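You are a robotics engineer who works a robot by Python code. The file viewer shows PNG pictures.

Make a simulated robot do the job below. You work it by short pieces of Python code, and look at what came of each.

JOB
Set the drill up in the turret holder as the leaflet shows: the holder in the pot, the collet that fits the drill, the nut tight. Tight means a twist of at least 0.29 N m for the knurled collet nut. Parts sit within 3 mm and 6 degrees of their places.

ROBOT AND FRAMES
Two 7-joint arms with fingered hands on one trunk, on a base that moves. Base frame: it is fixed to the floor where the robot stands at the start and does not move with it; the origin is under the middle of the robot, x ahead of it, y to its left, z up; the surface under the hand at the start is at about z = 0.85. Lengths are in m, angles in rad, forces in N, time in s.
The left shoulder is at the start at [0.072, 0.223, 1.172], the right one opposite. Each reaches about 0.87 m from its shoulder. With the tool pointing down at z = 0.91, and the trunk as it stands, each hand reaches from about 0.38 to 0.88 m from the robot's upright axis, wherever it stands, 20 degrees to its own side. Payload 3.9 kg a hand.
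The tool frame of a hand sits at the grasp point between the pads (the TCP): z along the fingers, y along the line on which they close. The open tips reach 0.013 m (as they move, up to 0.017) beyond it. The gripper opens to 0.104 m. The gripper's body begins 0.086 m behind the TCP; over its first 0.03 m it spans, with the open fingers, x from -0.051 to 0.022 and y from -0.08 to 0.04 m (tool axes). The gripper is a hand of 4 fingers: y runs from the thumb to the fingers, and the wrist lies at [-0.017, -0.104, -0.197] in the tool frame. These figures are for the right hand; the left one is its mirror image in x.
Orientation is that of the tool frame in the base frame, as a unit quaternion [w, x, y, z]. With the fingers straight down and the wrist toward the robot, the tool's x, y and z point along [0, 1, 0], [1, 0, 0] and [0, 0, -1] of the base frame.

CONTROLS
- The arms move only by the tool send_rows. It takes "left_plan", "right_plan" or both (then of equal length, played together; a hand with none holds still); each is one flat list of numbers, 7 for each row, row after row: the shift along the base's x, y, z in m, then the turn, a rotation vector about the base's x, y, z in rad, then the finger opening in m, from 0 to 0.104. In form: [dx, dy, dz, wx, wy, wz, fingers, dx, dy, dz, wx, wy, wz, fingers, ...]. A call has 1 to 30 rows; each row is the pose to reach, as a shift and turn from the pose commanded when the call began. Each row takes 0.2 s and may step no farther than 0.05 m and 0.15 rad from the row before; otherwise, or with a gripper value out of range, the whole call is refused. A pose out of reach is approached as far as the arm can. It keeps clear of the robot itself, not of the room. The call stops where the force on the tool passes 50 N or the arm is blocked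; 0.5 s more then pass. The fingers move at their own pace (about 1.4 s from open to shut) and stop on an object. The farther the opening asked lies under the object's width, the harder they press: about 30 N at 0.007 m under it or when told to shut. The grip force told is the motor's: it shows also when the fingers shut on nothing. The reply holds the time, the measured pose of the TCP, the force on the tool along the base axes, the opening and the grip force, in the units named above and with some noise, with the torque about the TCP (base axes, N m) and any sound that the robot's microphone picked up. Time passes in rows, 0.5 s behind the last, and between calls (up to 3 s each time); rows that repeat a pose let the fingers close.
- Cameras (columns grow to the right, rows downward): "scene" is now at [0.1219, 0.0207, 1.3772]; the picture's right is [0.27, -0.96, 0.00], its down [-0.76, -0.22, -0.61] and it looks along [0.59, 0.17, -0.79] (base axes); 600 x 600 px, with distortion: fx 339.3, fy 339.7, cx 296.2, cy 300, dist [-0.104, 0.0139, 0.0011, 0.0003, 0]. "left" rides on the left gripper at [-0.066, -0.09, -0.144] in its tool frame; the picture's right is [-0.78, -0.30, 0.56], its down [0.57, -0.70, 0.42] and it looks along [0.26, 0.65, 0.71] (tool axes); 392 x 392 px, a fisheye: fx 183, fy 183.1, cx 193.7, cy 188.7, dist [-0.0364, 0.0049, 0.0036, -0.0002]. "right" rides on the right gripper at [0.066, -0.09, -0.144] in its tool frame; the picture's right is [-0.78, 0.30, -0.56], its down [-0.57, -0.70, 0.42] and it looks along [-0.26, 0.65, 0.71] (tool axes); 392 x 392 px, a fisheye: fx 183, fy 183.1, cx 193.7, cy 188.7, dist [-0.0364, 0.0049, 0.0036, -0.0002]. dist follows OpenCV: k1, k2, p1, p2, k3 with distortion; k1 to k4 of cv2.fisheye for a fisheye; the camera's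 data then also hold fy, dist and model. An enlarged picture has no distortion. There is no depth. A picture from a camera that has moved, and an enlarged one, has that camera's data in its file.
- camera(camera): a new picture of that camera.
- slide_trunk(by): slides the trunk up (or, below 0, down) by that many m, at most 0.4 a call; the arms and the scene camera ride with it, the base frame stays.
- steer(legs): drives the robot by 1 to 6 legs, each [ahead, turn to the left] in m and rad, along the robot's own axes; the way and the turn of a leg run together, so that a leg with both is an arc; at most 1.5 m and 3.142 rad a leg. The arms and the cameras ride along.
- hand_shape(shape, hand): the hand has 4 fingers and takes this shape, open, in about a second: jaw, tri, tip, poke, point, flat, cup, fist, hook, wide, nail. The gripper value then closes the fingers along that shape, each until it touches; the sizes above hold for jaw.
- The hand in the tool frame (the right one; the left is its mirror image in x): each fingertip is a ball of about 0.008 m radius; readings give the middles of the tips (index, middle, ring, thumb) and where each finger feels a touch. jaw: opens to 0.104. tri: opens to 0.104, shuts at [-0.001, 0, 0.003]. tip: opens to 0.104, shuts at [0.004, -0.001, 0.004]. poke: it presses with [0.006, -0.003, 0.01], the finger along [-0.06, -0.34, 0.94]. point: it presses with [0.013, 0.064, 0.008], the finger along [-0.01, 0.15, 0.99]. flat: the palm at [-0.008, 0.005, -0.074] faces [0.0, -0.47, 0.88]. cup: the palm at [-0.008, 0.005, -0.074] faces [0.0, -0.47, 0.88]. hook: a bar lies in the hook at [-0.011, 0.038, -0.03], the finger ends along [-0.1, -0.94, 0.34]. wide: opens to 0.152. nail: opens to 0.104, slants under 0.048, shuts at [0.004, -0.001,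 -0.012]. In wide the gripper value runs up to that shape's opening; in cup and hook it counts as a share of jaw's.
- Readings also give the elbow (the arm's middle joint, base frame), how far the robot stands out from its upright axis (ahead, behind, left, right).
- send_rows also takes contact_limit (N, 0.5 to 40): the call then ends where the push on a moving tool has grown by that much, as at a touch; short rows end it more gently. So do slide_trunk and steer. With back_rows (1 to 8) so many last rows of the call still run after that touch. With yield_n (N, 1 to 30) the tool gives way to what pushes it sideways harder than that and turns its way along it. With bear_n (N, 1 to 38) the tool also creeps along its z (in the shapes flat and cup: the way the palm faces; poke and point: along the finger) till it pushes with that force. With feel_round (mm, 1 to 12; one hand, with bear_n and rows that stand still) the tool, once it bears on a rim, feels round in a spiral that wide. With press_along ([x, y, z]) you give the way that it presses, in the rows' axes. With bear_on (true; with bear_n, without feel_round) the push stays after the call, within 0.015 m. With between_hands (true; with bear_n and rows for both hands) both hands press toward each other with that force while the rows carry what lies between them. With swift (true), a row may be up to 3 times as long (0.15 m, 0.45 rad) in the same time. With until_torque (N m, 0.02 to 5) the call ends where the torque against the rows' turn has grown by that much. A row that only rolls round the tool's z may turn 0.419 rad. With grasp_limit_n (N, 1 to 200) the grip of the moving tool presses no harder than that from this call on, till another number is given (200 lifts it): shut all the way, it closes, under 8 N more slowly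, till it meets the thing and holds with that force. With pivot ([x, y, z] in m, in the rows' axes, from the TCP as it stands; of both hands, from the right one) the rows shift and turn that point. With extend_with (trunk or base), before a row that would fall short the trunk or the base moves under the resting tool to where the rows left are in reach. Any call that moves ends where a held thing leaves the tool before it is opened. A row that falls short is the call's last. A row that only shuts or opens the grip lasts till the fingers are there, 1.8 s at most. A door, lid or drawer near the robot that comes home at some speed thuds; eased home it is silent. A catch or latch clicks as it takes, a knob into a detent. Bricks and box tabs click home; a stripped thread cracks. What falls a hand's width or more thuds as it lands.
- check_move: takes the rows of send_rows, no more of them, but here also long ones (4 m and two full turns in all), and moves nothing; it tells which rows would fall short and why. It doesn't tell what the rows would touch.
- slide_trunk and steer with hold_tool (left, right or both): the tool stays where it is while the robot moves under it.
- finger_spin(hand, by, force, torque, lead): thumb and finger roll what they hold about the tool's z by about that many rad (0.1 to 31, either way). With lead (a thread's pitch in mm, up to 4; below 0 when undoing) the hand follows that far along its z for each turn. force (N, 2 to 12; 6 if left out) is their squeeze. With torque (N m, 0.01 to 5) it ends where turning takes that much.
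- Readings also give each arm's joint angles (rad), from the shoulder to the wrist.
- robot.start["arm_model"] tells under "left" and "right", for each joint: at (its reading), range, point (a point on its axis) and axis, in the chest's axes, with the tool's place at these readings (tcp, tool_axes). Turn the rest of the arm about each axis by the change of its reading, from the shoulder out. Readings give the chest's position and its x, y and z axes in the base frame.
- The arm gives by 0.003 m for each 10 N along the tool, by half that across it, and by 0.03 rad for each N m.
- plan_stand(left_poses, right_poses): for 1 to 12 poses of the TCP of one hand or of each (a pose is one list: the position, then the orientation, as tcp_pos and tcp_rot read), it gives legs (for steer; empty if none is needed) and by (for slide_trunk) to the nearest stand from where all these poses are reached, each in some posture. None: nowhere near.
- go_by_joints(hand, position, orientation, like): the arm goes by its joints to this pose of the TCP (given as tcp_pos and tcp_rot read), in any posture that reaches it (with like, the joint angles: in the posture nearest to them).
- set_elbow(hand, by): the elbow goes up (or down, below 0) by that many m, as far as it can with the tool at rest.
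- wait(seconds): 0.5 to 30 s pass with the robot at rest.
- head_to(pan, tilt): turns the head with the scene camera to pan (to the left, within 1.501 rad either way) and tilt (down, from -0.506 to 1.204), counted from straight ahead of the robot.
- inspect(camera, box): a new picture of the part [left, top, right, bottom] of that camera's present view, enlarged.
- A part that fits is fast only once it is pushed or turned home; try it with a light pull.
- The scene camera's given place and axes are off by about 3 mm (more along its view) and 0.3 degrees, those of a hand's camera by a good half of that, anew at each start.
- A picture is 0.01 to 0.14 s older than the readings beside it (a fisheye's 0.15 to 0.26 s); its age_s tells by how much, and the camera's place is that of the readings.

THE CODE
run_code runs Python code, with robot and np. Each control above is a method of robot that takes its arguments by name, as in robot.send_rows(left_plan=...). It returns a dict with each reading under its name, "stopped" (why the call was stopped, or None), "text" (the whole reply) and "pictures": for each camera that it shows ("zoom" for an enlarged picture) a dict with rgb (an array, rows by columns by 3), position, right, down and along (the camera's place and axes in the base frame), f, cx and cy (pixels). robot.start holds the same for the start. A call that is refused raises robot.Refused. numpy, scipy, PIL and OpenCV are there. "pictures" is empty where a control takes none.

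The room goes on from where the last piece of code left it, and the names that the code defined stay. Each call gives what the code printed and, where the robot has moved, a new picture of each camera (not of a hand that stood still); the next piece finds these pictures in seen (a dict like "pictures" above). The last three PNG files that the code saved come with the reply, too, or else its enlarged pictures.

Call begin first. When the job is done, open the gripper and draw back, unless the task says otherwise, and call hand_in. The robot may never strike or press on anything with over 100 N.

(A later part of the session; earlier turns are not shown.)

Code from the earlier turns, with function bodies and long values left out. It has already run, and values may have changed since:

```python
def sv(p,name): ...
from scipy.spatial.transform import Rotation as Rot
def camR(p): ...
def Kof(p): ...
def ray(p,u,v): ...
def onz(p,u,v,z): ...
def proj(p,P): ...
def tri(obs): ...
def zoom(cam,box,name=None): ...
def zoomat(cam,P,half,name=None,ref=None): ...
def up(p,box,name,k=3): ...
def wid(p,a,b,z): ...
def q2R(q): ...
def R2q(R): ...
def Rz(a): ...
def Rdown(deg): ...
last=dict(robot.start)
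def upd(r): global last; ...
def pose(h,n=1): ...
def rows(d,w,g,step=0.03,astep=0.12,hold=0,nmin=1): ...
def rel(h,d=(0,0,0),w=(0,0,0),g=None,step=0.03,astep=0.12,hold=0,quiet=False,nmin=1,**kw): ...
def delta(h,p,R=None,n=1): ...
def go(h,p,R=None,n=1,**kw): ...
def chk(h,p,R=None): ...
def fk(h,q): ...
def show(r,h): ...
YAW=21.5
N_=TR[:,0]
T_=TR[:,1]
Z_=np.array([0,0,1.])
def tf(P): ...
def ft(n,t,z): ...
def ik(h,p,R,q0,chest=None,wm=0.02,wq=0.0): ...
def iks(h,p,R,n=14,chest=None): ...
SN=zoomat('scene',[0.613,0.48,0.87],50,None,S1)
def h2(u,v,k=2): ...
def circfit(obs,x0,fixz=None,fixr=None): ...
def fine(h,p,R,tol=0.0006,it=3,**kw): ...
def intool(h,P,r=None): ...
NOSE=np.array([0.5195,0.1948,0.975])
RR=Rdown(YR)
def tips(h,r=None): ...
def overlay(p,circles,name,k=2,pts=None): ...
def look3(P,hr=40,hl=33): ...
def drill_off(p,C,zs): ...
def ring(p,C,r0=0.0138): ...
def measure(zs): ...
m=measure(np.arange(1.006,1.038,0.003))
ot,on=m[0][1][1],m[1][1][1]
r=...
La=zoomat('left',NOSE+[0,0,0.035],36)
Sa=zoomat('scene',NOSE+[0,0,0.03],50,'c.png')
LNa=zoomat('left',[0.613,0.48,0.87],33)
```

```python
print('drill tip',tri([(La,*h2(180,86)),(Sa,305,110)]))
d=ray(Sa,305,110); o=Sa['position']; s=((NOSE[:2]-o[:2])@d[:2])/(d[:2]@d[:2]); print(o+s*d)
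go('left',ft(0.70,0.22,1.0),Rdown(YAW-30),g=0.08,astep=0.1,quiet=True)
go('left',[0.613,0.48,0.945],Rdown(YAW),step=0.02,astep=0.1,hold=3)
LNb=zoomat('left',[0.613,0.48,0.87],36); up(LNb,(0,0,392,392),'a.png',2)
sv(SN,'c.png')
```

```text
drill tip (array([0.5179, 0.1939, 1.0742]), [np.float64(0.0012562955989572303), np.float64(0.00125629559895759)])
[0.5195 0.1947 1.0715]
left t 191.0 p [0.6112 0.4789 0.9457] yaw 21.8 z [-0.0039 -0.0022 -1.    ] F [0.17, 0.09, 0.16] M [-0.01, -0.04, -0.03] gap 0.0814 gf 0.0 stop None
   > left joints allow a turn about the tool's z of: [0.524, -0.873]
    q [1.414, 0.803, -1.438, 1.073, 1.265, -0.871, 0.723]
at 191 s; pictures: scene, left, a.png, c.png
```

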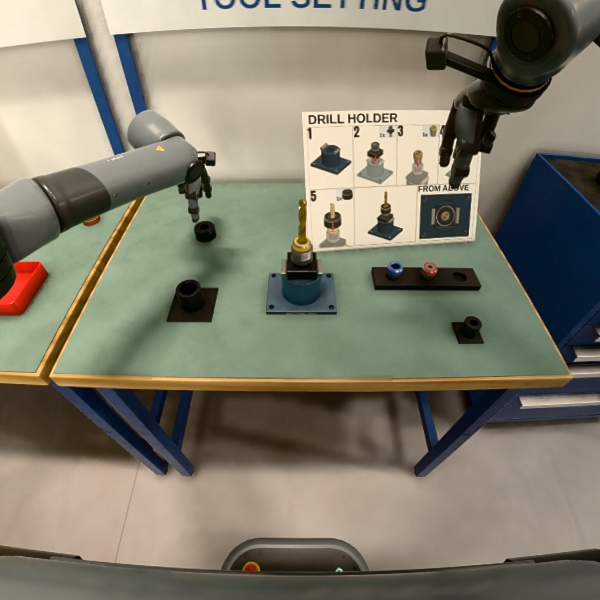

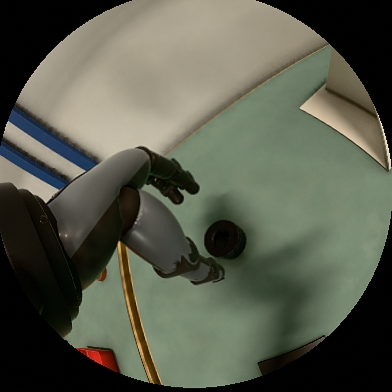

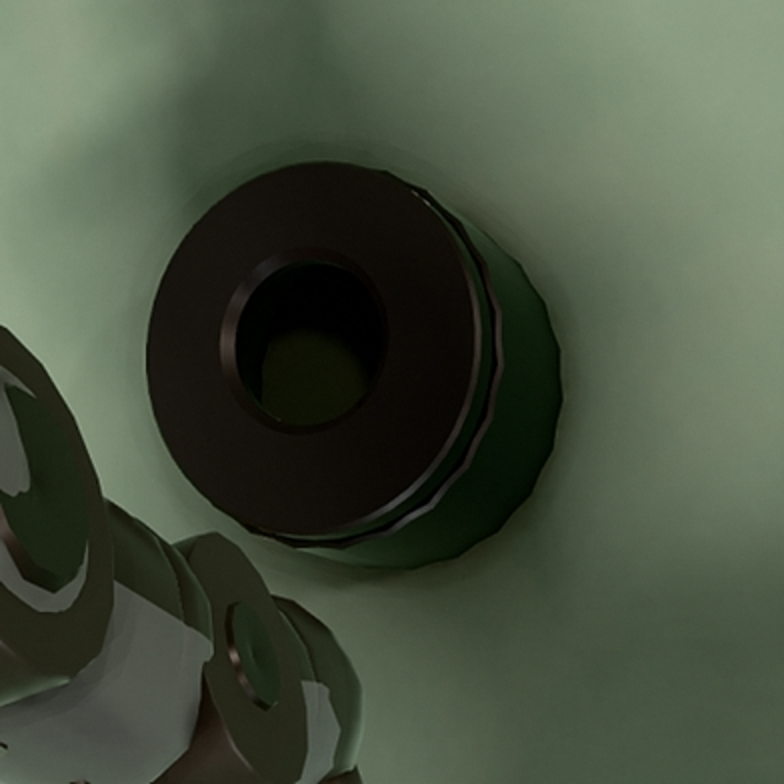

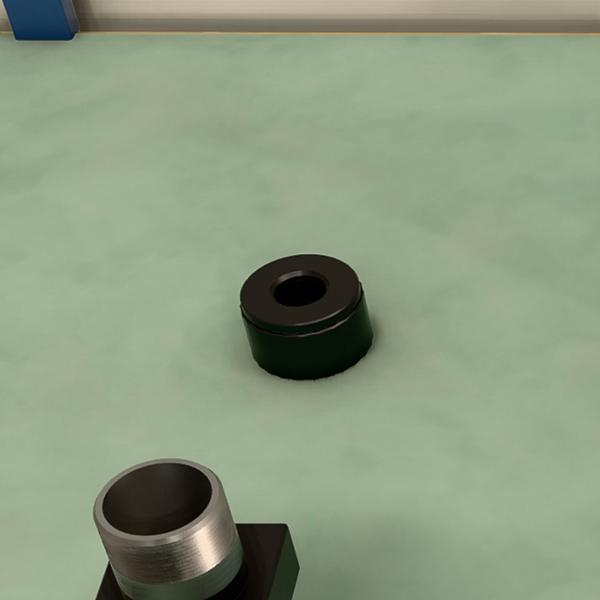

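```python
ta=(LNa,[h2(*a) for a in [(248,400),(362,234),(465,390),(360,563),(283,275),(280,525)]])
tb=(LNb,[h2(*a) for a in [(147,360),(325,161),(478,340),(305,533),(195,215),(200,490),(430,475)]])
ts=(SN,[(241,295),(305,254),(360,284),(297,326)])
x0=np.array([0.613,0.48,0.88,0.025])
print(circfit([ta,tb],x0),circfit([ts,tb],x0))
print('bottom',circfit([(LNb,[h2(*a) for a in [(563,400),(546,303),(542,480),(460,560),(415,570)]])],x0,fixz=0.85))
for z in (0.878,0.88,0.882): print(z,circfit([tb],x0,fixz=z)[0],circfit([ta],x0,fixz=z)[0],circfit([ts],x0,fixz=z)[0])
print('knurl top',[circfit([(LNb,[h2(*a) for a in [(503,345),(488,265),(470,470),(400,528),(345,549)]])],x0,fixz=z)[0] for z in (0.872,0.875)])
print('hole',circfit([(LNb,[h2(*a) for a in [(237,345),(315,262),(386,335),(305,424)]])],x0,fixz=0.878)[0])
print('scene bottom',circfit([(SN,[(253,355),(275,374),(310,380),(350,368),(373,338)])],x0,fixz=0.85)[0])
print(last['chest position'])
```

```text
(array([0.6153, 0.4882, 0.8751, 0.0256]), np.float64(0.003288322197166644)) (array([0.6145, 0.485 , 0.8755, 0.0253]), np.float64(0.0014320545077916857))
bottom (array([0.613 , 0.4839, 0.85  , 0.0263]), np.float64(0.00019564095515428245))
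0.878 [0.6137 0.4843 0.878  0.0252] [0.6148 0.4902 0.878  0.0249] [0.6122 0.4819 0.878  0.0247]
0.88 [0.6131 0.4834 0.88   0.0249] [0.6134 0.4896 0.88   0.0247] [0.6101 0.4801 0.88   0.0246]
0.882 [0.6125 0.4824 0.882  0.0247] [0.6119 0.4891 0.882  0.0245] [0.6079 0.4783 0.882  0.0245]
knurl top [array([0.6134, 0.4844, 0.872 , 0.0263]), array([0.6126, 0.483 , 0.875 , 0.0259])]
hole [0.6129 0.4833 0.878  0.011 ]
scene bottom [0.6126 0.4824 0.85   0.0256]
[-0.0471, -0.0173, 1.1598]
at 191 s; pictures: none, as the robot has not moved
```

```python
TILT=28
def Rt(yaw,tilt=None): return Rdown(YAW+yaw)@Rot.from_rotvec([0,-np.radians(TILT if tilt is None else tilt),0]).as_matrix()
CT=np.array([0,0.0005,0.0035])
NUT=np.array([0.613,0.4835,0.867])
q=np.array(last['left_joint angles'])
for y in (-20,0,20):
    R=Rt(y); qq,e,m,el=ik('left',NUT-R@CT,R,q); print('nut',y,qq.round(2),round(e,4),round(m,2))
qq=np.array([1.4,0.8,-1.4,1.9,0.9,-1.3,1.5])
for y in (70,50,30,10,-10,-30,-50,-70,-90):
    R=Rt(y); qq,e,m,el=ik('left',np.r_[NOSE[:2],0.985]-R@CT,R,qq); print('pot',y,qq.round(2),round(e,4),round(m,2),tf(el).round(2))
chk('left',NUT-Rt(0)@CT,Rt(0))
```

```text
nut -20 [ 1.22  0.49 -0.6   0.36  1.59 -1.   -0.37] 0.2292 0.33
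nut 0 [ 1.02  0.56 -0.57  0.76  1.25 -0.87  0.23] 0.0 0.72
nut 20 [ 0.9   0.68 -0.77  1.09  0.85 -0.78  1.03] 0.0 1.06
pot 70 [ 1.7   0.59 -1.63  1.83  1.08 -1.72  2.98] 0.0003 0.02 [0.32 0.26 1.23]
pot 50 [ 1.35  0.7  -1.34  1.96  0.69 -1.68  2.55] 0.0002 0.32 [0.31 0.32 1.15]
pot 30 [ 1.1   0.76 -1.12  2.02  0.54 -1.49  2.11] 0.0001 0.5 [0.28 0.35 1.09]
pot 10 [ 1.01  0.84 -1.01  2.02  0.66 -1.21  1.72] 0.0001 0.49 [0.27 0.38 1.09]
pot -10 [ 1.04  0.92 -0.99  1.95  0.98 -0.96  1.27] 0.0 0.56 [0.26 0.39 1.1 ]
pot -30 [ 1.07  0.87 -0.92  1.79  1.4  -0.94  0.68] 0.0 0.72 [0.27 0.38 1.11]
pot -50 [ 1.1   0.72 -0.8   1.53  1.69 -1.16  0.14] 0.0 0.85 [0.29 0.35 1.1 ]
pot -70 [ 1.24  0.58 -0.82  1.18  1.9  -1.4  -0.31] 0.0001 0.61 [0.31 0.3  1.12]
pot -90 [ 1.45  0.33 -0.87  0.64  1.98 -1.69 -0.76] 0.0004 0.31 [0.33 0.21 1.16]
every row is in reach
left fingertips at the last pose, as now bent (base frame): [[0.661, 0.492, 0.87], [0.655, 0.511, 0.86], [0.588, 0.532, 0.903], [0.569, 0.467, 0.867]]
at 192 s; pictures: scene
```

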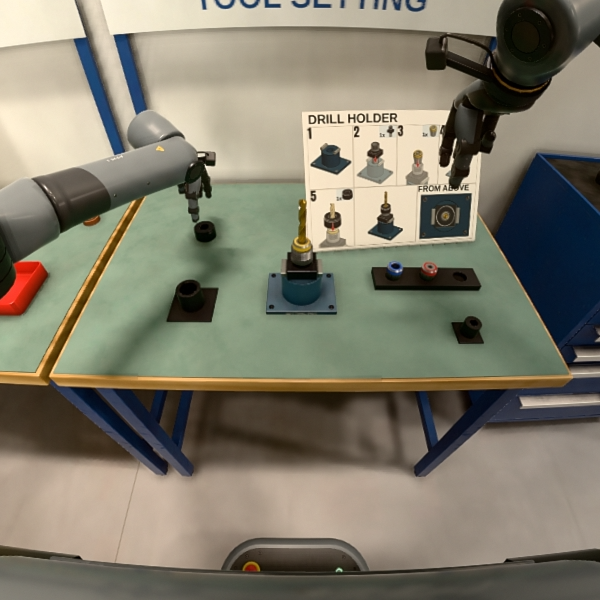

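```python
RN=Rt(15)
go('left',NUT-RN@CT+[0,0,0.07],RN,g=0.076,astep=0.08,hold=1)
fine('left',NUT-RN@CT+[0,0,0.035],RN,step=0.01)
LNc=zoomat('left',[0.613,0.4835,0.87],42); up(LNc,(0,0,392,392),'a.png',2)
overlay(LNc,[([0.613,0.4835,0.88],0.025,0),([0.613,0.4835,0.85],0.026,0)]+[(t,0.008,1) for t in tips('left')],'a.png')
z=zoomat('scene',NUT+[0,0,0.02],50,'c.png')
```

```text
left t 193.8 p [0.6138 0.4861 0.9397] yaw 36.6 z [ 0.2803 -0.3756 -0.8834] F [-0.7, 1.1, 0.0] M [-0.02, 0.0, 0.04] gap 0.0735 gf 0.0 stop None
   > left joints allow a turn about the tool's z of: [0.349, -1.047]
    q [1.269, 0.941, -1.333, 1.183, 1.351, -0.62, 1.058]
left t 198.1 p [0.611  0.4841 0.9048] yaw 36.8 z [ 0.2784 -0.3799 -0.8821] F [-0.32, 0.44, -0.47] M [-0.01, -0.01, -0.01] gap 0.0735 gf 0.0 stop None
   > left joints allow a turn about the tool's z of: [0.175, -1.047]
    q [1.218, 0.906, -1.337, 1.154, 1.312, -0.569, 1.073]
at 198 s; pictures: scene, left, a.png, c.png
```

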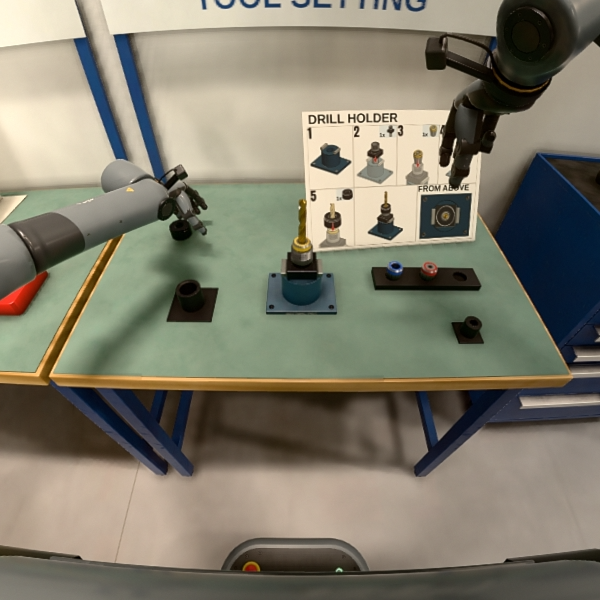

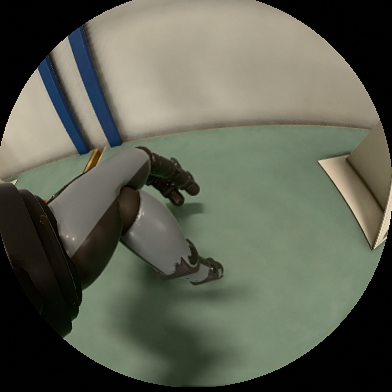

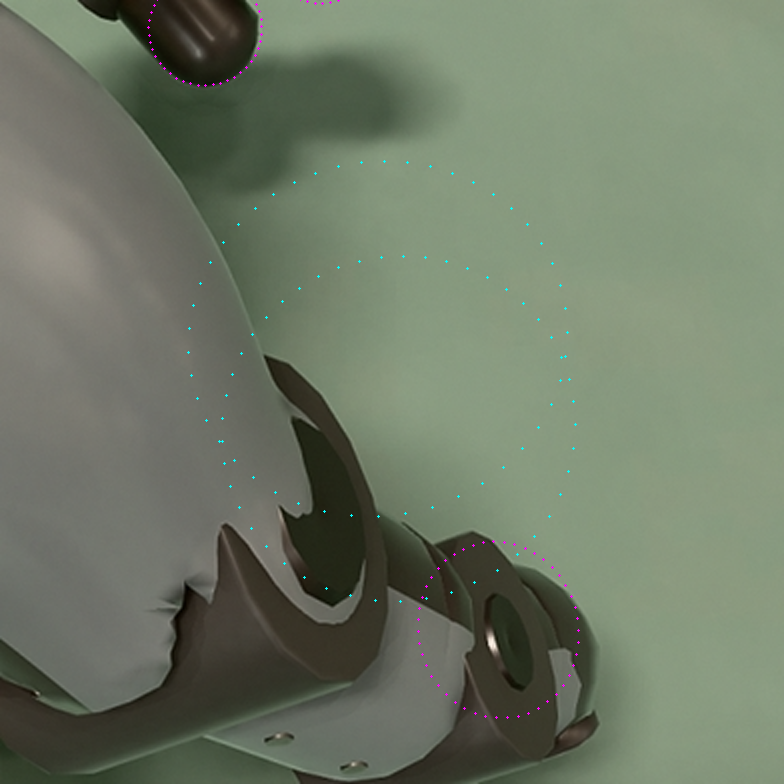

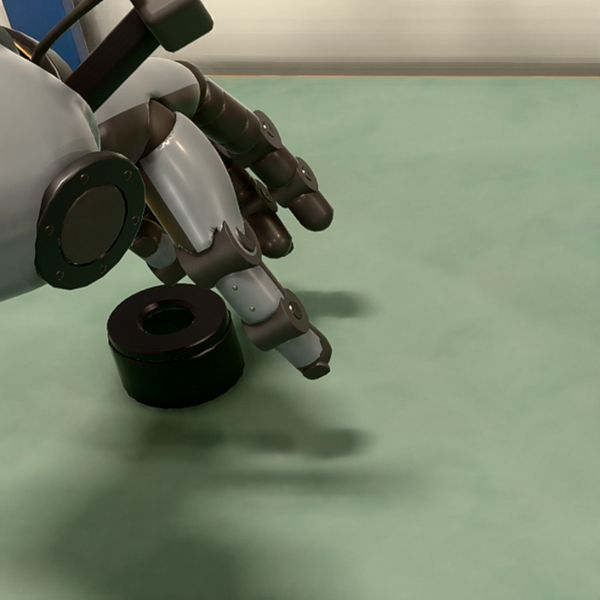

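```python
LOG=[]
def upd(r):
    global last
    if 'left_tcp_pos' in r: last=r
    LOG.append(r['text'])
    for l in r['text'].split('\n'):
        if 'sound' in l.lower() or 'heard' in l.lower(): print('   SOUND:',l)
    return r
print(last['text'])
Sn2=z
tn=(Sn2,[(108,320),(178,284),(229,314),(165,351)])
x0=np.array([0.6,0.53,0.88,0.025])
n_now=circfit([tn],x0,fixz=0.878)[0]; print(n_now, tf(n_now[:3]), 'was',tf([0.6122,0.4819,0.878]))
rel('left',[0,0,0.05],step=0.015,hold=2)
S2=robot.camera(camera='scene')['pictures']['scene']
z=zoomat('scene',n_now[:3],50,'c.png')
```

```text
time_s: 198.1
left_tcp_pos: [0.611, 0.4841, 0.9048]
left_tcp_rot: [0.216, 0.434, 0.868, -0.111]
left_wrist_force: [0.7, -0.2, -0.3]
left_mean force: [-0.32, 0.44, -0.47]
left_moment: [-0.01, -0.01, -0.01]
left_finger_gap: 0.0735
left_grip_force: 0.0
left_shape: tri
left_fingertips: [[-0.0102, 0.0449, 0.0044], [0.0108, 0.045, 0.0042], [0.0296, -0.0074, -0.0539], [-0.0003, -0.0453, 0.0028]]
left_joint angles: [1.218, 0.906, -1.337, 1.154, 1.312, -0.569, 1.073]
left_elbow: [0.123, 0.4523, 1.1365]
right_tcp_pos: [0.5642, -0.0141, 1.1505]
right_tcp_rot: [0.001, 0.653, 0.757, 0.0]
right_wrist_force: [-0.6, -0.5, 0.2]
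right_mean force: [0.59, -0.12, 0.04]
right_moment: [-0.03, 0.0, -0.04]
right_finger_gap: 0.0403
right_grip_force: 0.0
right_shape: tri
right_fingertips: [[0.0083, 0.0287, 0.0044], [-0.0115, 0.0281, 0.0044], [-0.0296, -0.0077, -0.0531], [-0.0003, -0.0291, 0.003]]
right_joint angles: [1.292, 1.333, -0.698, 1.752, -1.883, 1.628, -2.272]
right_elbow: [0.3566, -0.3453, 1.2222]
left joints allow a turn about the tool's z of: [0.175, -1.047]
trunk travel left (down, up): [-0.613, 0.327]
robot x, y, heading: [-0.0415, -0.0186, 0.376]
stands out: [0.864, 0.238, 0.446, 0.526]
chest position: [-0.0469, -0.0172, 1.1596]
chest axes: [[0.93, 0.3675, -0.0002], [-0.3675, 0.93, -0.0001], [0.0002, 0.0001, 1.0]]
head pan, tilt: [0.0, 0.85]
[0.5968 0.5438 0.878  0.0243] [0.7546 0.2872 0.878 ] was [0.7462 0.224  0.878 ]
left t 199.5 p [0.6125 0.4838 0.9539] yaw 36.8 z [ 0.2793 -0.3782 -0.8826] F [-0.68, -0.08, 0.31] M [-0.02, -0.02, 0.0] gap 0.0735 gf 0.0 stop None
   > left joints allow a turn about the tool's z of: [0.873, -1.047]
    q [1.269, 0.956, -1.295, 1.21, 1.339, -0.658, 1.066]
at 199 s; pictures: scene, left, c.png
```

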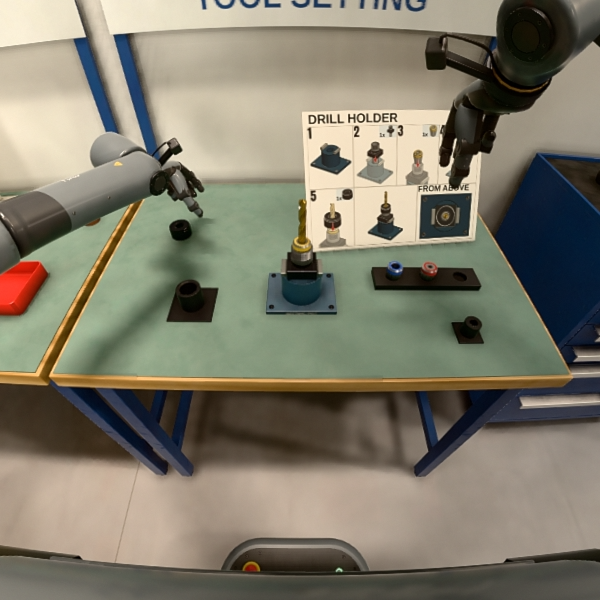

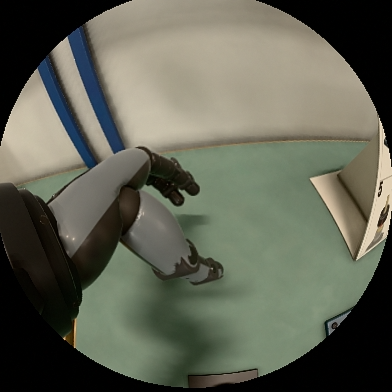

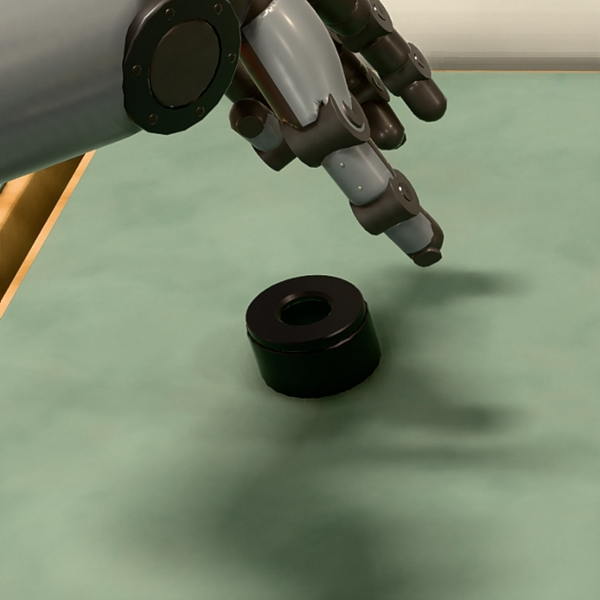

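```python
NUT=np.array([0.5976,0.5454,0.867])
q=np.array(last['left_joint angles'])
for y in (15,25,35):
    R=Rt(y); qq,e,m,el=ik('left',NUT-R@CT,R,q); print('nut',y,qq.round(2),round(e,4),round(m,2))
RN=Rt(20)
chk('left',NUT-RN@CT,RN)
go('left',NUT-RN@CT+[0,0,0.085],RN,step=0.015,astep=0.05,hold=1)
go('left',NUT-RN@CT+[0,0,0.05],RN,step=0.01,hold=3)
LNc=zoomat('left',NUT,42)
overlay(LNc,[(np.r_[NUT[:2],0.88],0.025,0),(np.r_[NUT[:2],0.85],0.026,0)]+[(t,0.008,1) for t in tips('left')],'a.png')
z=zoomat('scene',NUT+[0,0,0.02],50,'c.png')
```

```text
nut 15 [ 0.95  0.67 -0.63  0.86  1.1  -0.79  0.58] 0.0 0.83
nut 25 [ 0.9   0.71 -0.72  1.    0.88 -0.76  0.98] 0.0 0.97
nut 35 [ 0.84  0.65 -0.63  1.05  0.6  -0.85  1.25] 0.0 1.02
every row is in reach
left fingertips at the last pose, as now bent (base frame): [[0.638, 0.567, 0.873], [0.625, 0.582, 0.863], [0.557, 0.58, 0.905], [0.562, 0.515, 0.869]]
left t 202.0 p [0.5952 0.5491 0.9564] yaw 41.5 z [ 0.3127 -0.3495 -0.8832] F [0.7, -0.6, 0.1] M [0.01, -0.02, 0.03] gap 0.0735 gf 0.1 stop None
   > left joints allow a turn about the tool's z of: [0.698, -0.873]
    q [1.244, 0.986, -1.269, 1.112, 1.395, -0.653, 0.986]
left t 204.0 p [0.5967 0.5469 0.9199] yaw 41.5 z [ 0.3119 -0.3472 -0.8844] F [0.1, 0.13, 0.16] M [0.02, 0.01, -0.02] gap 0.0736 gf 0.1 stop None
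   > left joints allow a turn about the tool's z of: [0.175, -0.873]
    q [1.192, 0.944, -1.276, 1.08, 1.358, -0.595, 0.998]
at 204 s; pictures: scene, left, a.png, c.png
```

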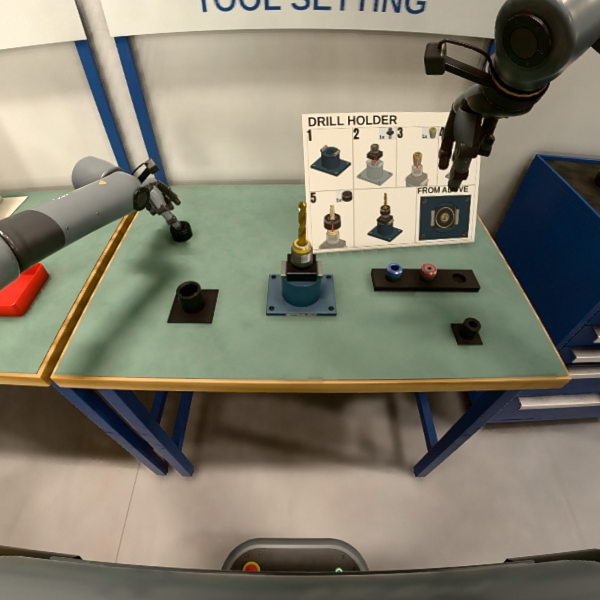

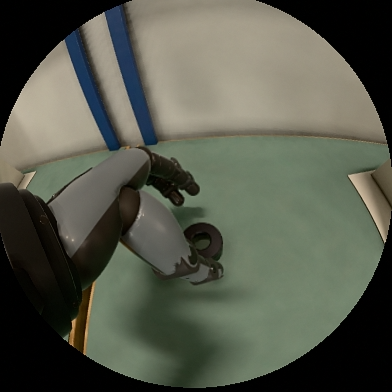

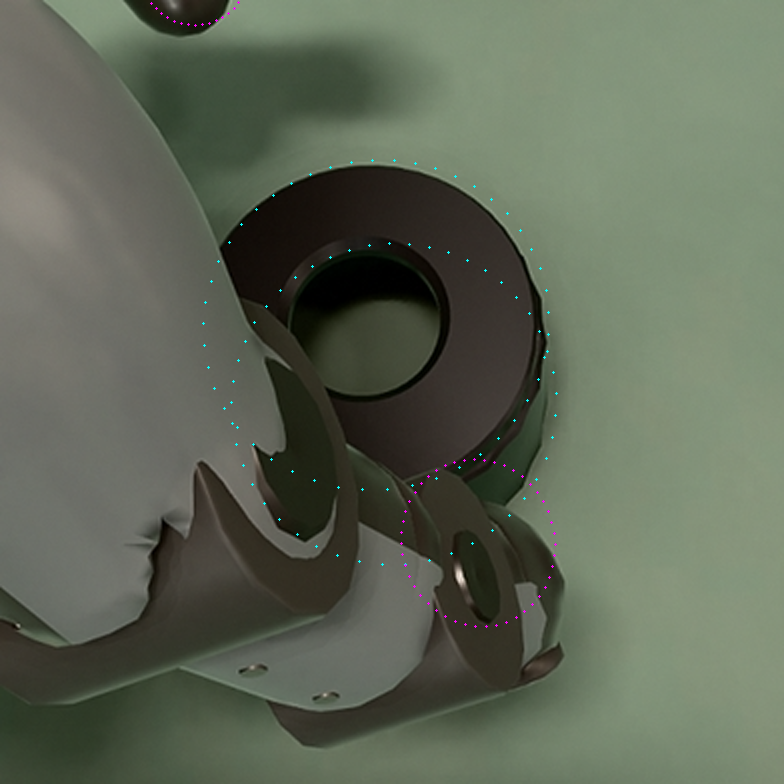

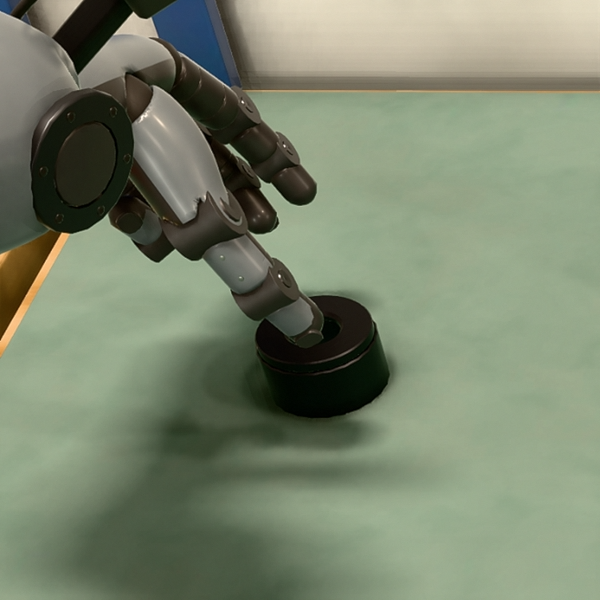

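```python
Pg=NUT-RN@CT
go('left',Pg+[0,0,0.008],RN,step=0.006,contact_limit=3)
fine('left',Pg,RN,step=0.002,contact_limit=3,tol=0.0008)
print(tips('left'))
LNc=zoomat('left',NUT,42)
overlay(LNc,[(np.r_[NUT[:2],0.88],0.025,0),(np.r_[NUT[:2],0.85],0.026,0)]+[(t,0.008,1) for t in tips('left')],'a.png')
z=zoomat('scene',NUT+[0,0,0.02],50,'c.png')
```

```text
left t 206.6 p [0.5966 0.5446 0.877 ] yaw 41.5 z [ 0.3127 -0.3495 -0.8832] F [0.5, 0.3, 0.6] M [-0.03, 0.03, -0.04] gap 0.0736 gf 0.1 stop None
   > left joints allow a turn about the tool's z of: [0.175, -0.873]
    q [1.14, 0.885, -1.279, 1.014, 1.337, -0.534, 0.983]
left t 211.5 p [0.5946 0.5443 0.8714] yaw 41.7 z [ 0.3151 -0.3539 -0.8806] F [0.06, -0.02, -0.29] M [-0.02, 0.02, 0.03] gap 0.0736 gf 0.1 stop None
   > left joints allow a turn about the tool's z of: [0.175, -0.873]
    q [1.127, 0.873, -1.271, 0.993, 1.353, -0.524, 0.96]
[[0.6355 0.5659 0.8724]
 [0.6232 0.5798 0.8626]
 [0.5548 0.5779 0.9048]
 [0.5618 0.513  0.8691]]
at 212 s; pictures: scene, left, a.png, c.png
```

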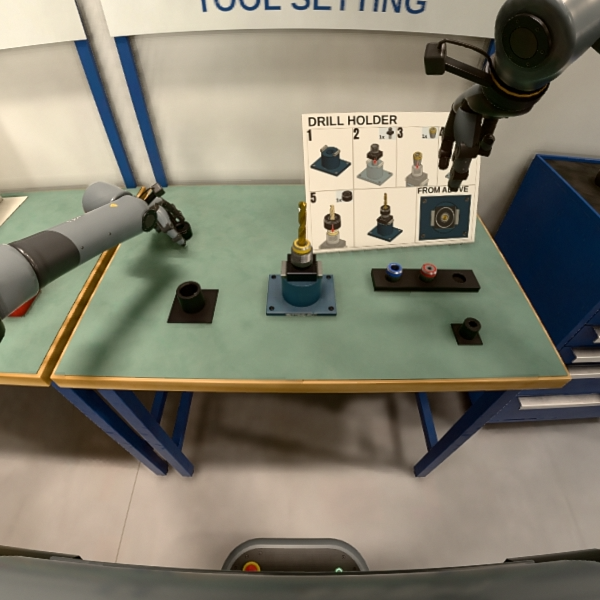

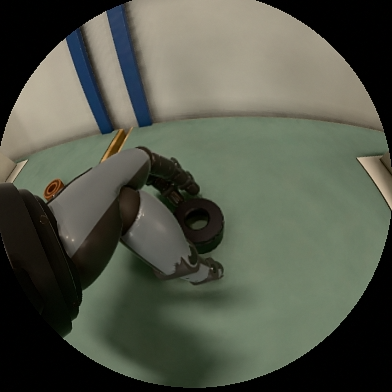

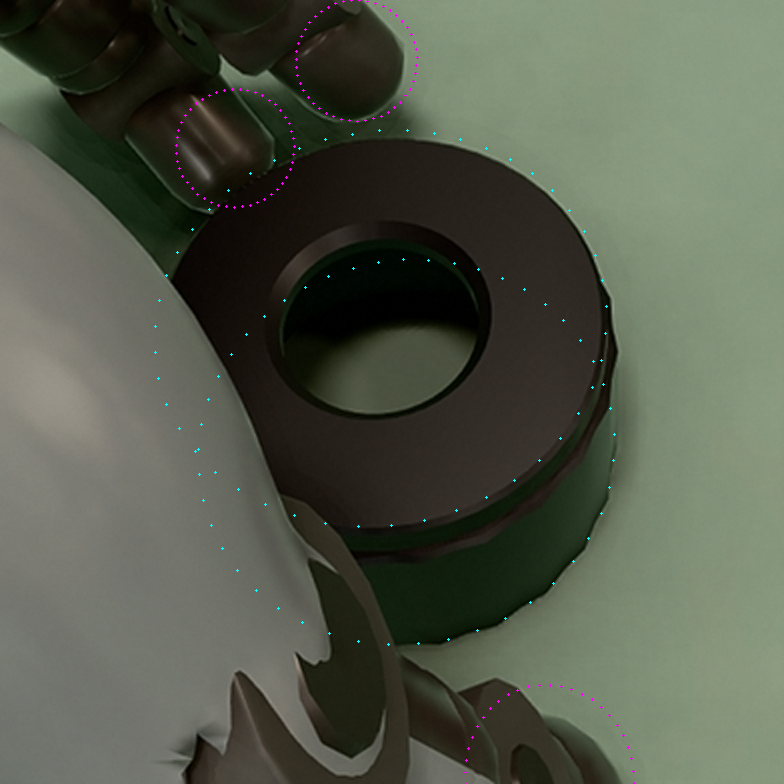

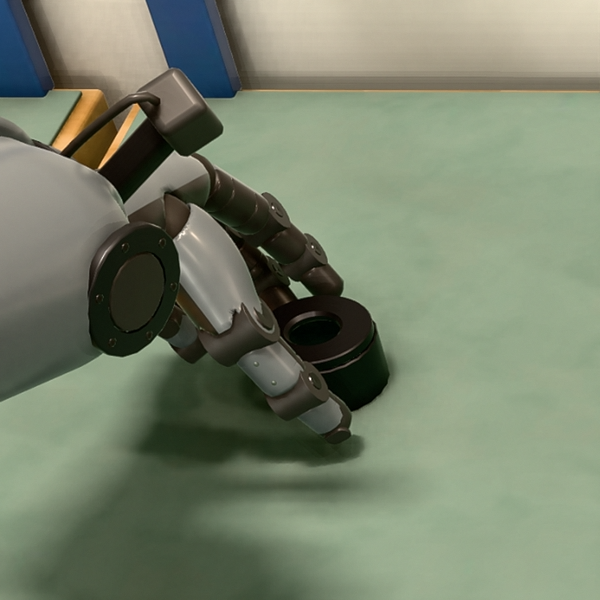

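```python
rel('left',[0.0013,0.0013,-0.002],nmin=2,contact_limit=3,quiet=True)
rel('left',g=0.056,hold=1,quiet=True)
r=rel('left',g=0.0,hold=6,grasp_limit_n=16); print(r['left_fingertips']); print(tips('left'))
BOXN=[156,182,240,266]
LNd=zoom('left',BOXN); rg=last
r=rel('left',[0,0,0.012],step=0.003,hold=4); print(r['left_fingertips'])
LNe=zoom('left',BOXN)
up(LNd,(0,0,392,392),'a.png',2);up(LNe,(0,0,392,392),'b.png',2)
z=zoomat('scene',NUT+[0,0,0.02],50,'c.png')
```

```text
left t 215.9 p [0.5957 0.5473 0.8688] yaw 41.6 z [ 0.3157 -0.3528 -0.8809] F [0.95, 0.59, 1.71] M [0.1, -0.06, -0.03] gap 0.044 gf 16.3 stop None
   > left_touch: [[-0.0087, 0.0258, 0.0037], [0.0103, 0.0243, 0.0053], -, [-0.0005, -0.0244, 0.0027]]
   > left joints allow a turn about the tool's z of: [0.175, -0.873]
    q [1.127, 0.86, -1.267, 0.97, 1.365, -0.52, 0.939]
[[-0.0104, 0.031, 0.0042], [0.0109, 0.03, 0.0037], [0.0301, -0.0051, -0.0639], [-0.0004, -0.0298, 0.0024]]
[[0.6263 0.5595 0.8701]
 [0.613  0.5731 0.8605]
 [0.5542 0.5863 0.9108]
 [0.5744 0.5264 0.8668]]
left t 217.6 p [0.5968 0.5477 0.8802] yaw 41.6 z [ 0.3126 -0.3549 -0.8811] F [0.24, 0.15, -1.93] M [0.02, -0.01, -0.03] gap 0.0435 gf 15.8 stop None
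   > left_touch: [[-0.0092, 0.026, 0.0039], [0.0101, 0.0241, 0.0042], -, [0.0007, -0.0235, 0.0031]]
   > left joints allow a turn about the tool's z of: [0.175, -0.873]
    q [1.14, 0.876, -1.258, 0.991, 1.363, -0.543, 0.946]
[[-0.0104, 0.031, 0.0042], [0.0109, 0.03, 0.0037], [0.0297, -0.0046, -0.0651], [-0.0004, -0.0298, 0.0024]]
at 218 s; pictures: scene, left, a.png, b.png, c.png
```

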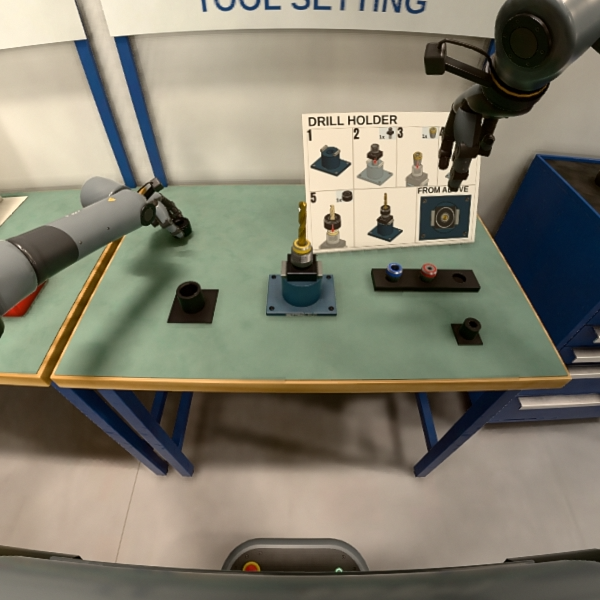

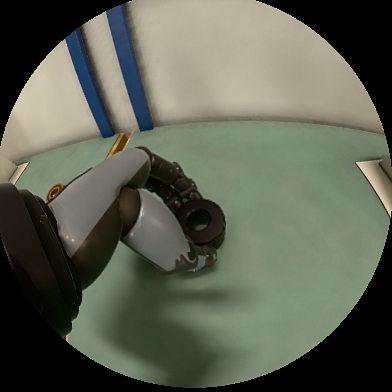

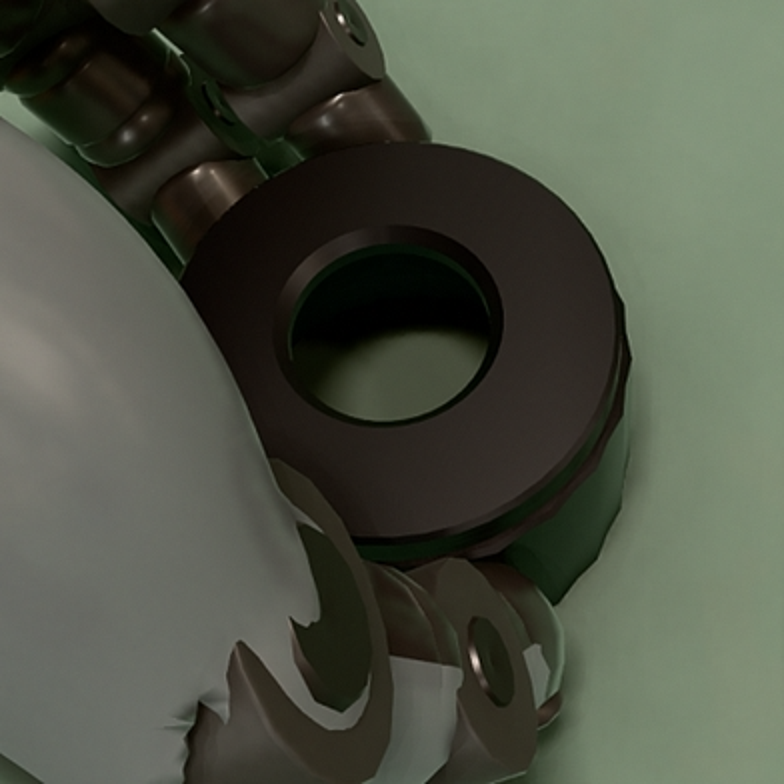

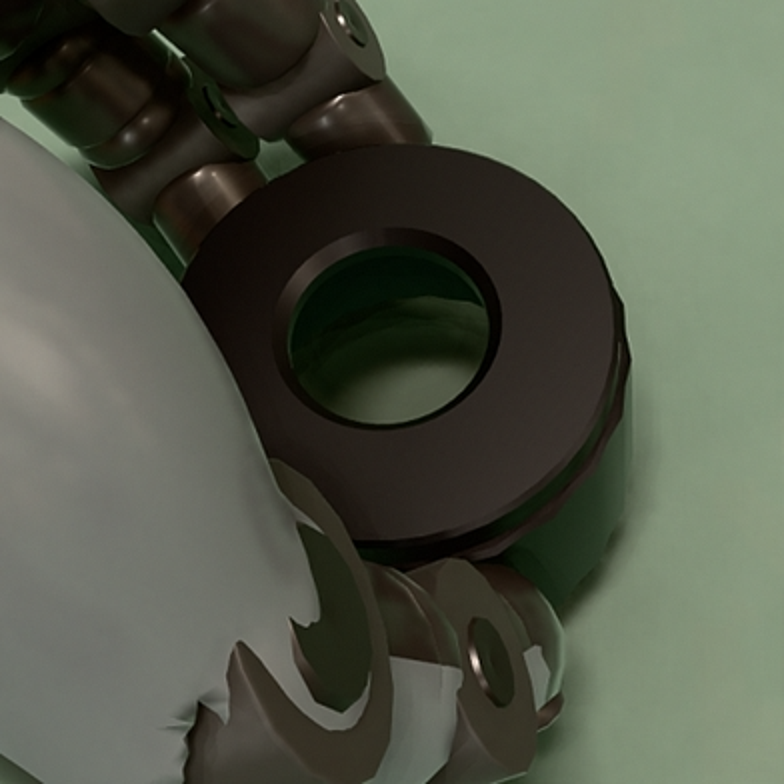

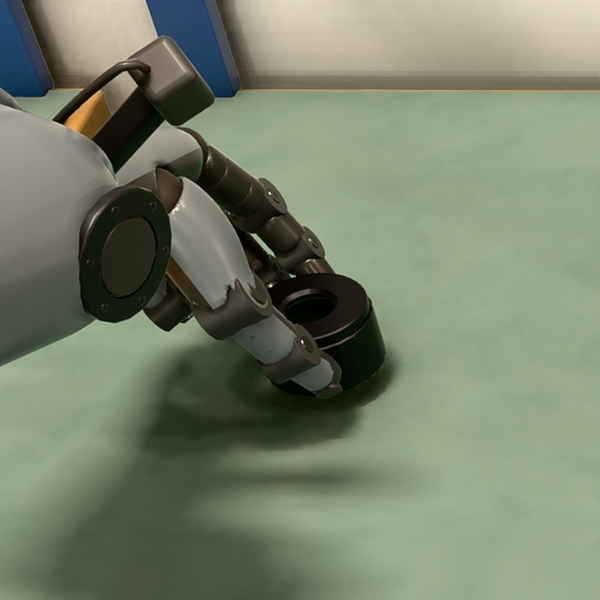

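```python
hole_d=circfit([(LNd,[h2(*a) for a in [(274,335),(395,225),(503,320),(385,427),(305,262),(470,395)]])],np.r_[NUT,0.012],fixz=0.880); print(hole_d)
top_d=circfit([(LNd,[h2(*a) for a in [(400,143),(560,200),(617,335),(560,465),(400,535),(215,225)]])],np.r_[NUT,0.025],fixz=0.880); print(top_d)
NT=intool('left',hole_d[0][:3],rg); NA=q2R(rg['left_tcp_rot']).T@Z_; print(NT,NA)
r=rel('left',[0,0,0.08],step=0.015,quiet=True)
R1=Rt(30)
Pt=np.r_[NOSE[:2],1.125]-R1@NT
go('left',ft(0.66,0.20,1.12),Rt(25),step=0.015,quiet=True)
go('left',Pt+[0,0,0.005],R1,step=0.015)
fine('left',Pt-[0,0,0.008],R1,step=0.004)
LNf=zoom('left',BOXN); up(LNf,(0,0,392,392),'b.png',2)
Sf=zoomat('scene',np.r_[NOSE[:2],1.07],50,'c.png')
Rf=zoomat('right',np.r_[NOSE[:2],1.07],25); up(Rf,(0,0,392,392),'a.png',2)
```

```text
(array([0.5968, 0.5456, 0.88  , 0.0126]), np.float64(0.00011873865957860198))
(array([0.5968, 0.5456, 0.88  , 0.0245]), np.float64(0.00018737300722944036))
[-0.007  -0.0003 -0.0089] [-0.4734  0.0025 -0.8809]
left t 227.1 p [0.5174 0.1935 1.1175] yaw 51.5 z [ 0.3673 -0.2907 -0.8835] F [0.3, 0.8, -1.6] M [0.02, 0.0, 0.0] gap 0.0427 gf 16.1 stop None
   > left_touch: [[-0.0091, 0.0269, 0.0044], [0.0097, 0.0249, 0.0051], -, [0.0005, -0.0246, 0.0032]]
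   > left joints allow a turn about the tool's z of: [1.396, -1.047]
    q [1.546, 0.939, -1.229, 2.054, 0.969, -1.454, 2.176]
left t 231.0 p [0.5176 0.1954 1.1059] yaw 52.0 z [ 0.3684 -0.2889 -0.8836] F [-0.01, -0.29, -2.1] M [0.03, 0.0, 0.02] gap 0.0427 gf 15.5 stop None
   > left_touch: [[-0.0085, 0.0257, 0.0036], [0.0092, 0.024, 0.0045], -, [-0.0006, -0.0241, 0.0027]]
   > left joints allow a turn about the tool's z of: [1.396, -1.047]
    q [1.525, 0.934, -1.241, 2.054, 0.941, -1.449, 2.189]
at 231 s; pictures: scene, left, b.png, c.png, a.png
```

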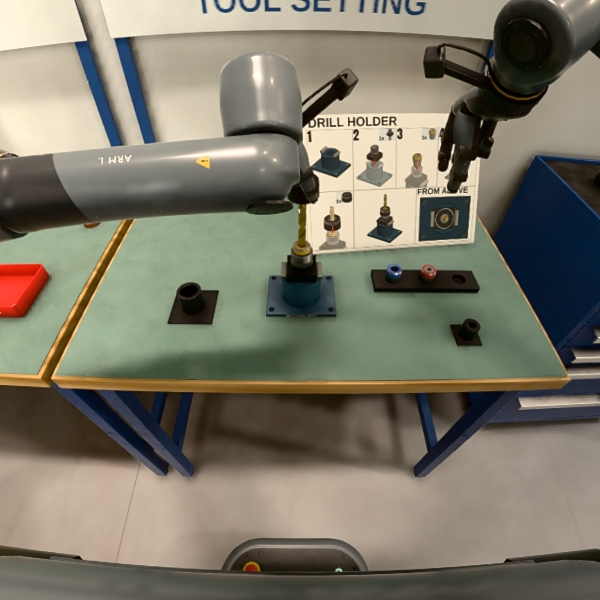

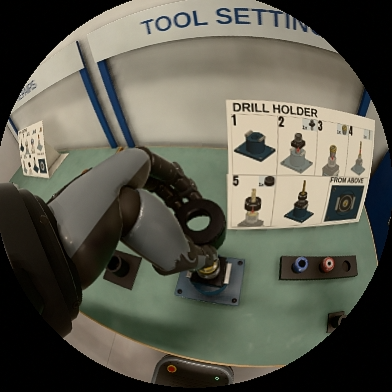

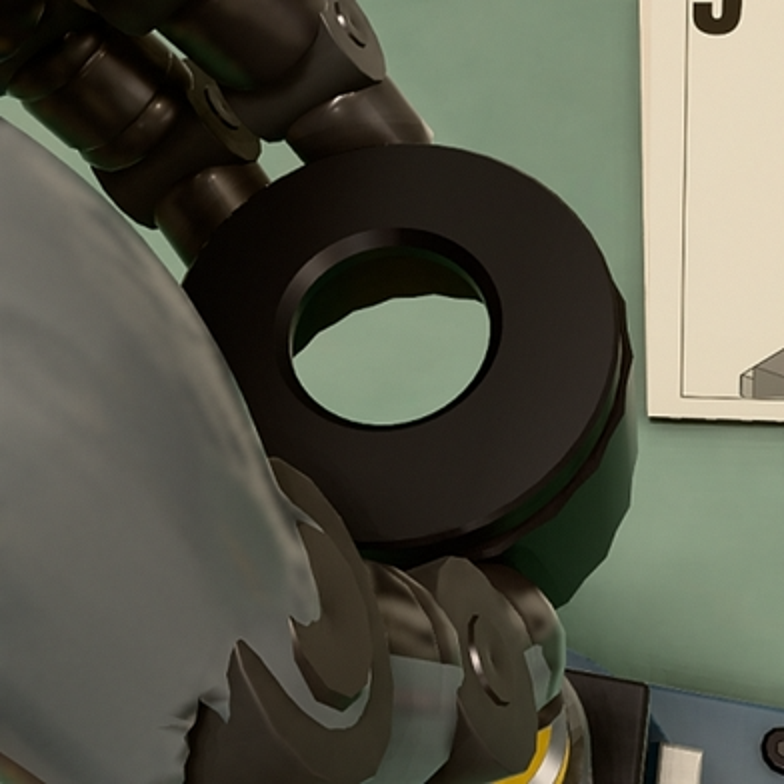

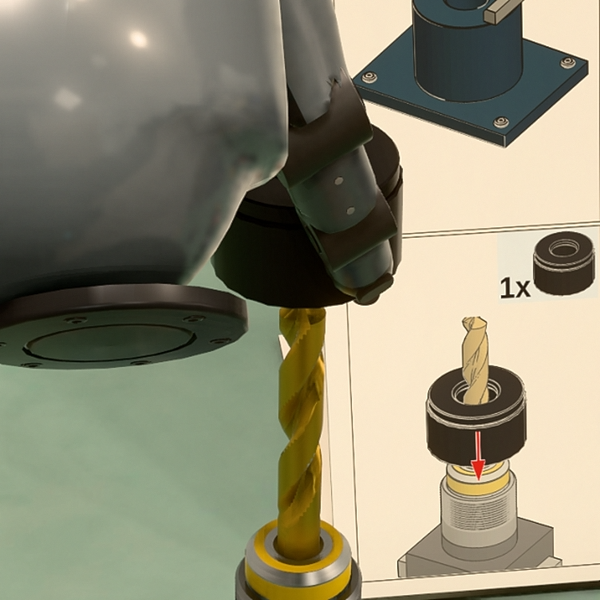

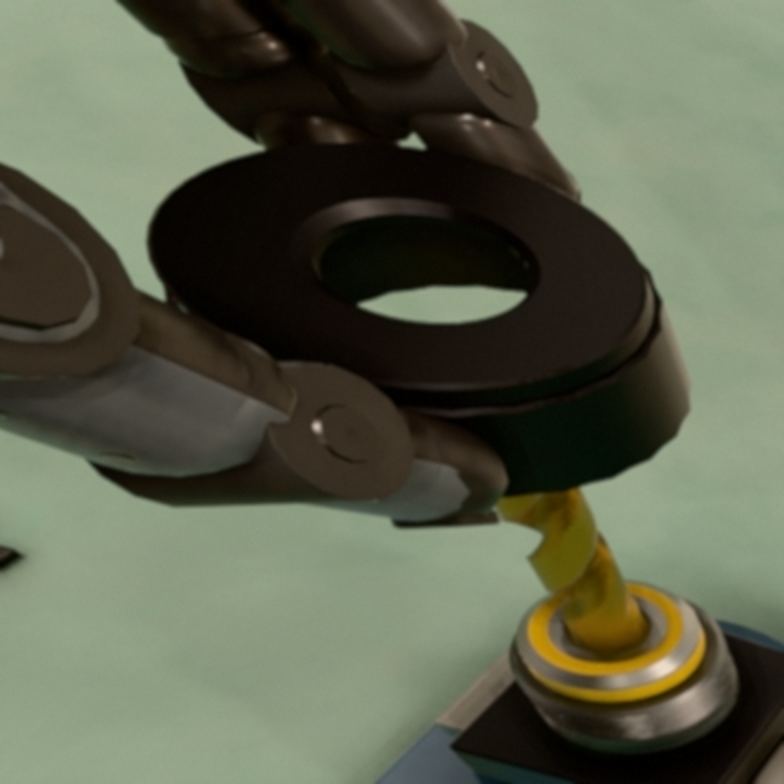

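```python
r=rel('left',[0,0,-0.05],step=0.004,contact_limit=2.5,hold=2)
LNg=zoom('left',BOXN); up(LNg,(0,0,392,392),'b.png',2)
Sg=zoomat('scene',np.r_[NOSE[:2],1.04],50,'c.png')
Rg=zoomat('right',np.r_[NOSE[:2],1.04],25); up(Rg,(0,0,392,392),'a.png',2)
print(np.array(r['left_tcp_pos'])+q2R(r['left_tcp_rot'])@NT, q2R(r['left_tcp_rot'])@NA)
```

```text
left t 234.2 p [0.5181 0.196  1.057 ] yaw 52.0 z [ 0.3684 -0.2889 -0.8836] F [-0.1, -0.46, -2.21] M [0.01, -0.01, 0.01] gap 0.0427 gf 15.7 stop None
   > left_touch: [[-0.0093, 0.0254, 0.0038], [0.0105, 0.0239, 0.0047], -, [-0.001, -0.0244, 0.0028]]
   > left joints allow a turn about the tool's z of: [6.283, -1.047]
    q [1.461, 0.923, -1.314, 2.068, 0.834, -1.398, 2.243]
[0.5195 0.1945 1.0682] [ 0.0068 -0.0009  1.    ]
at 234 s; pictures: scene, left, b.png, c.png, a.png
```

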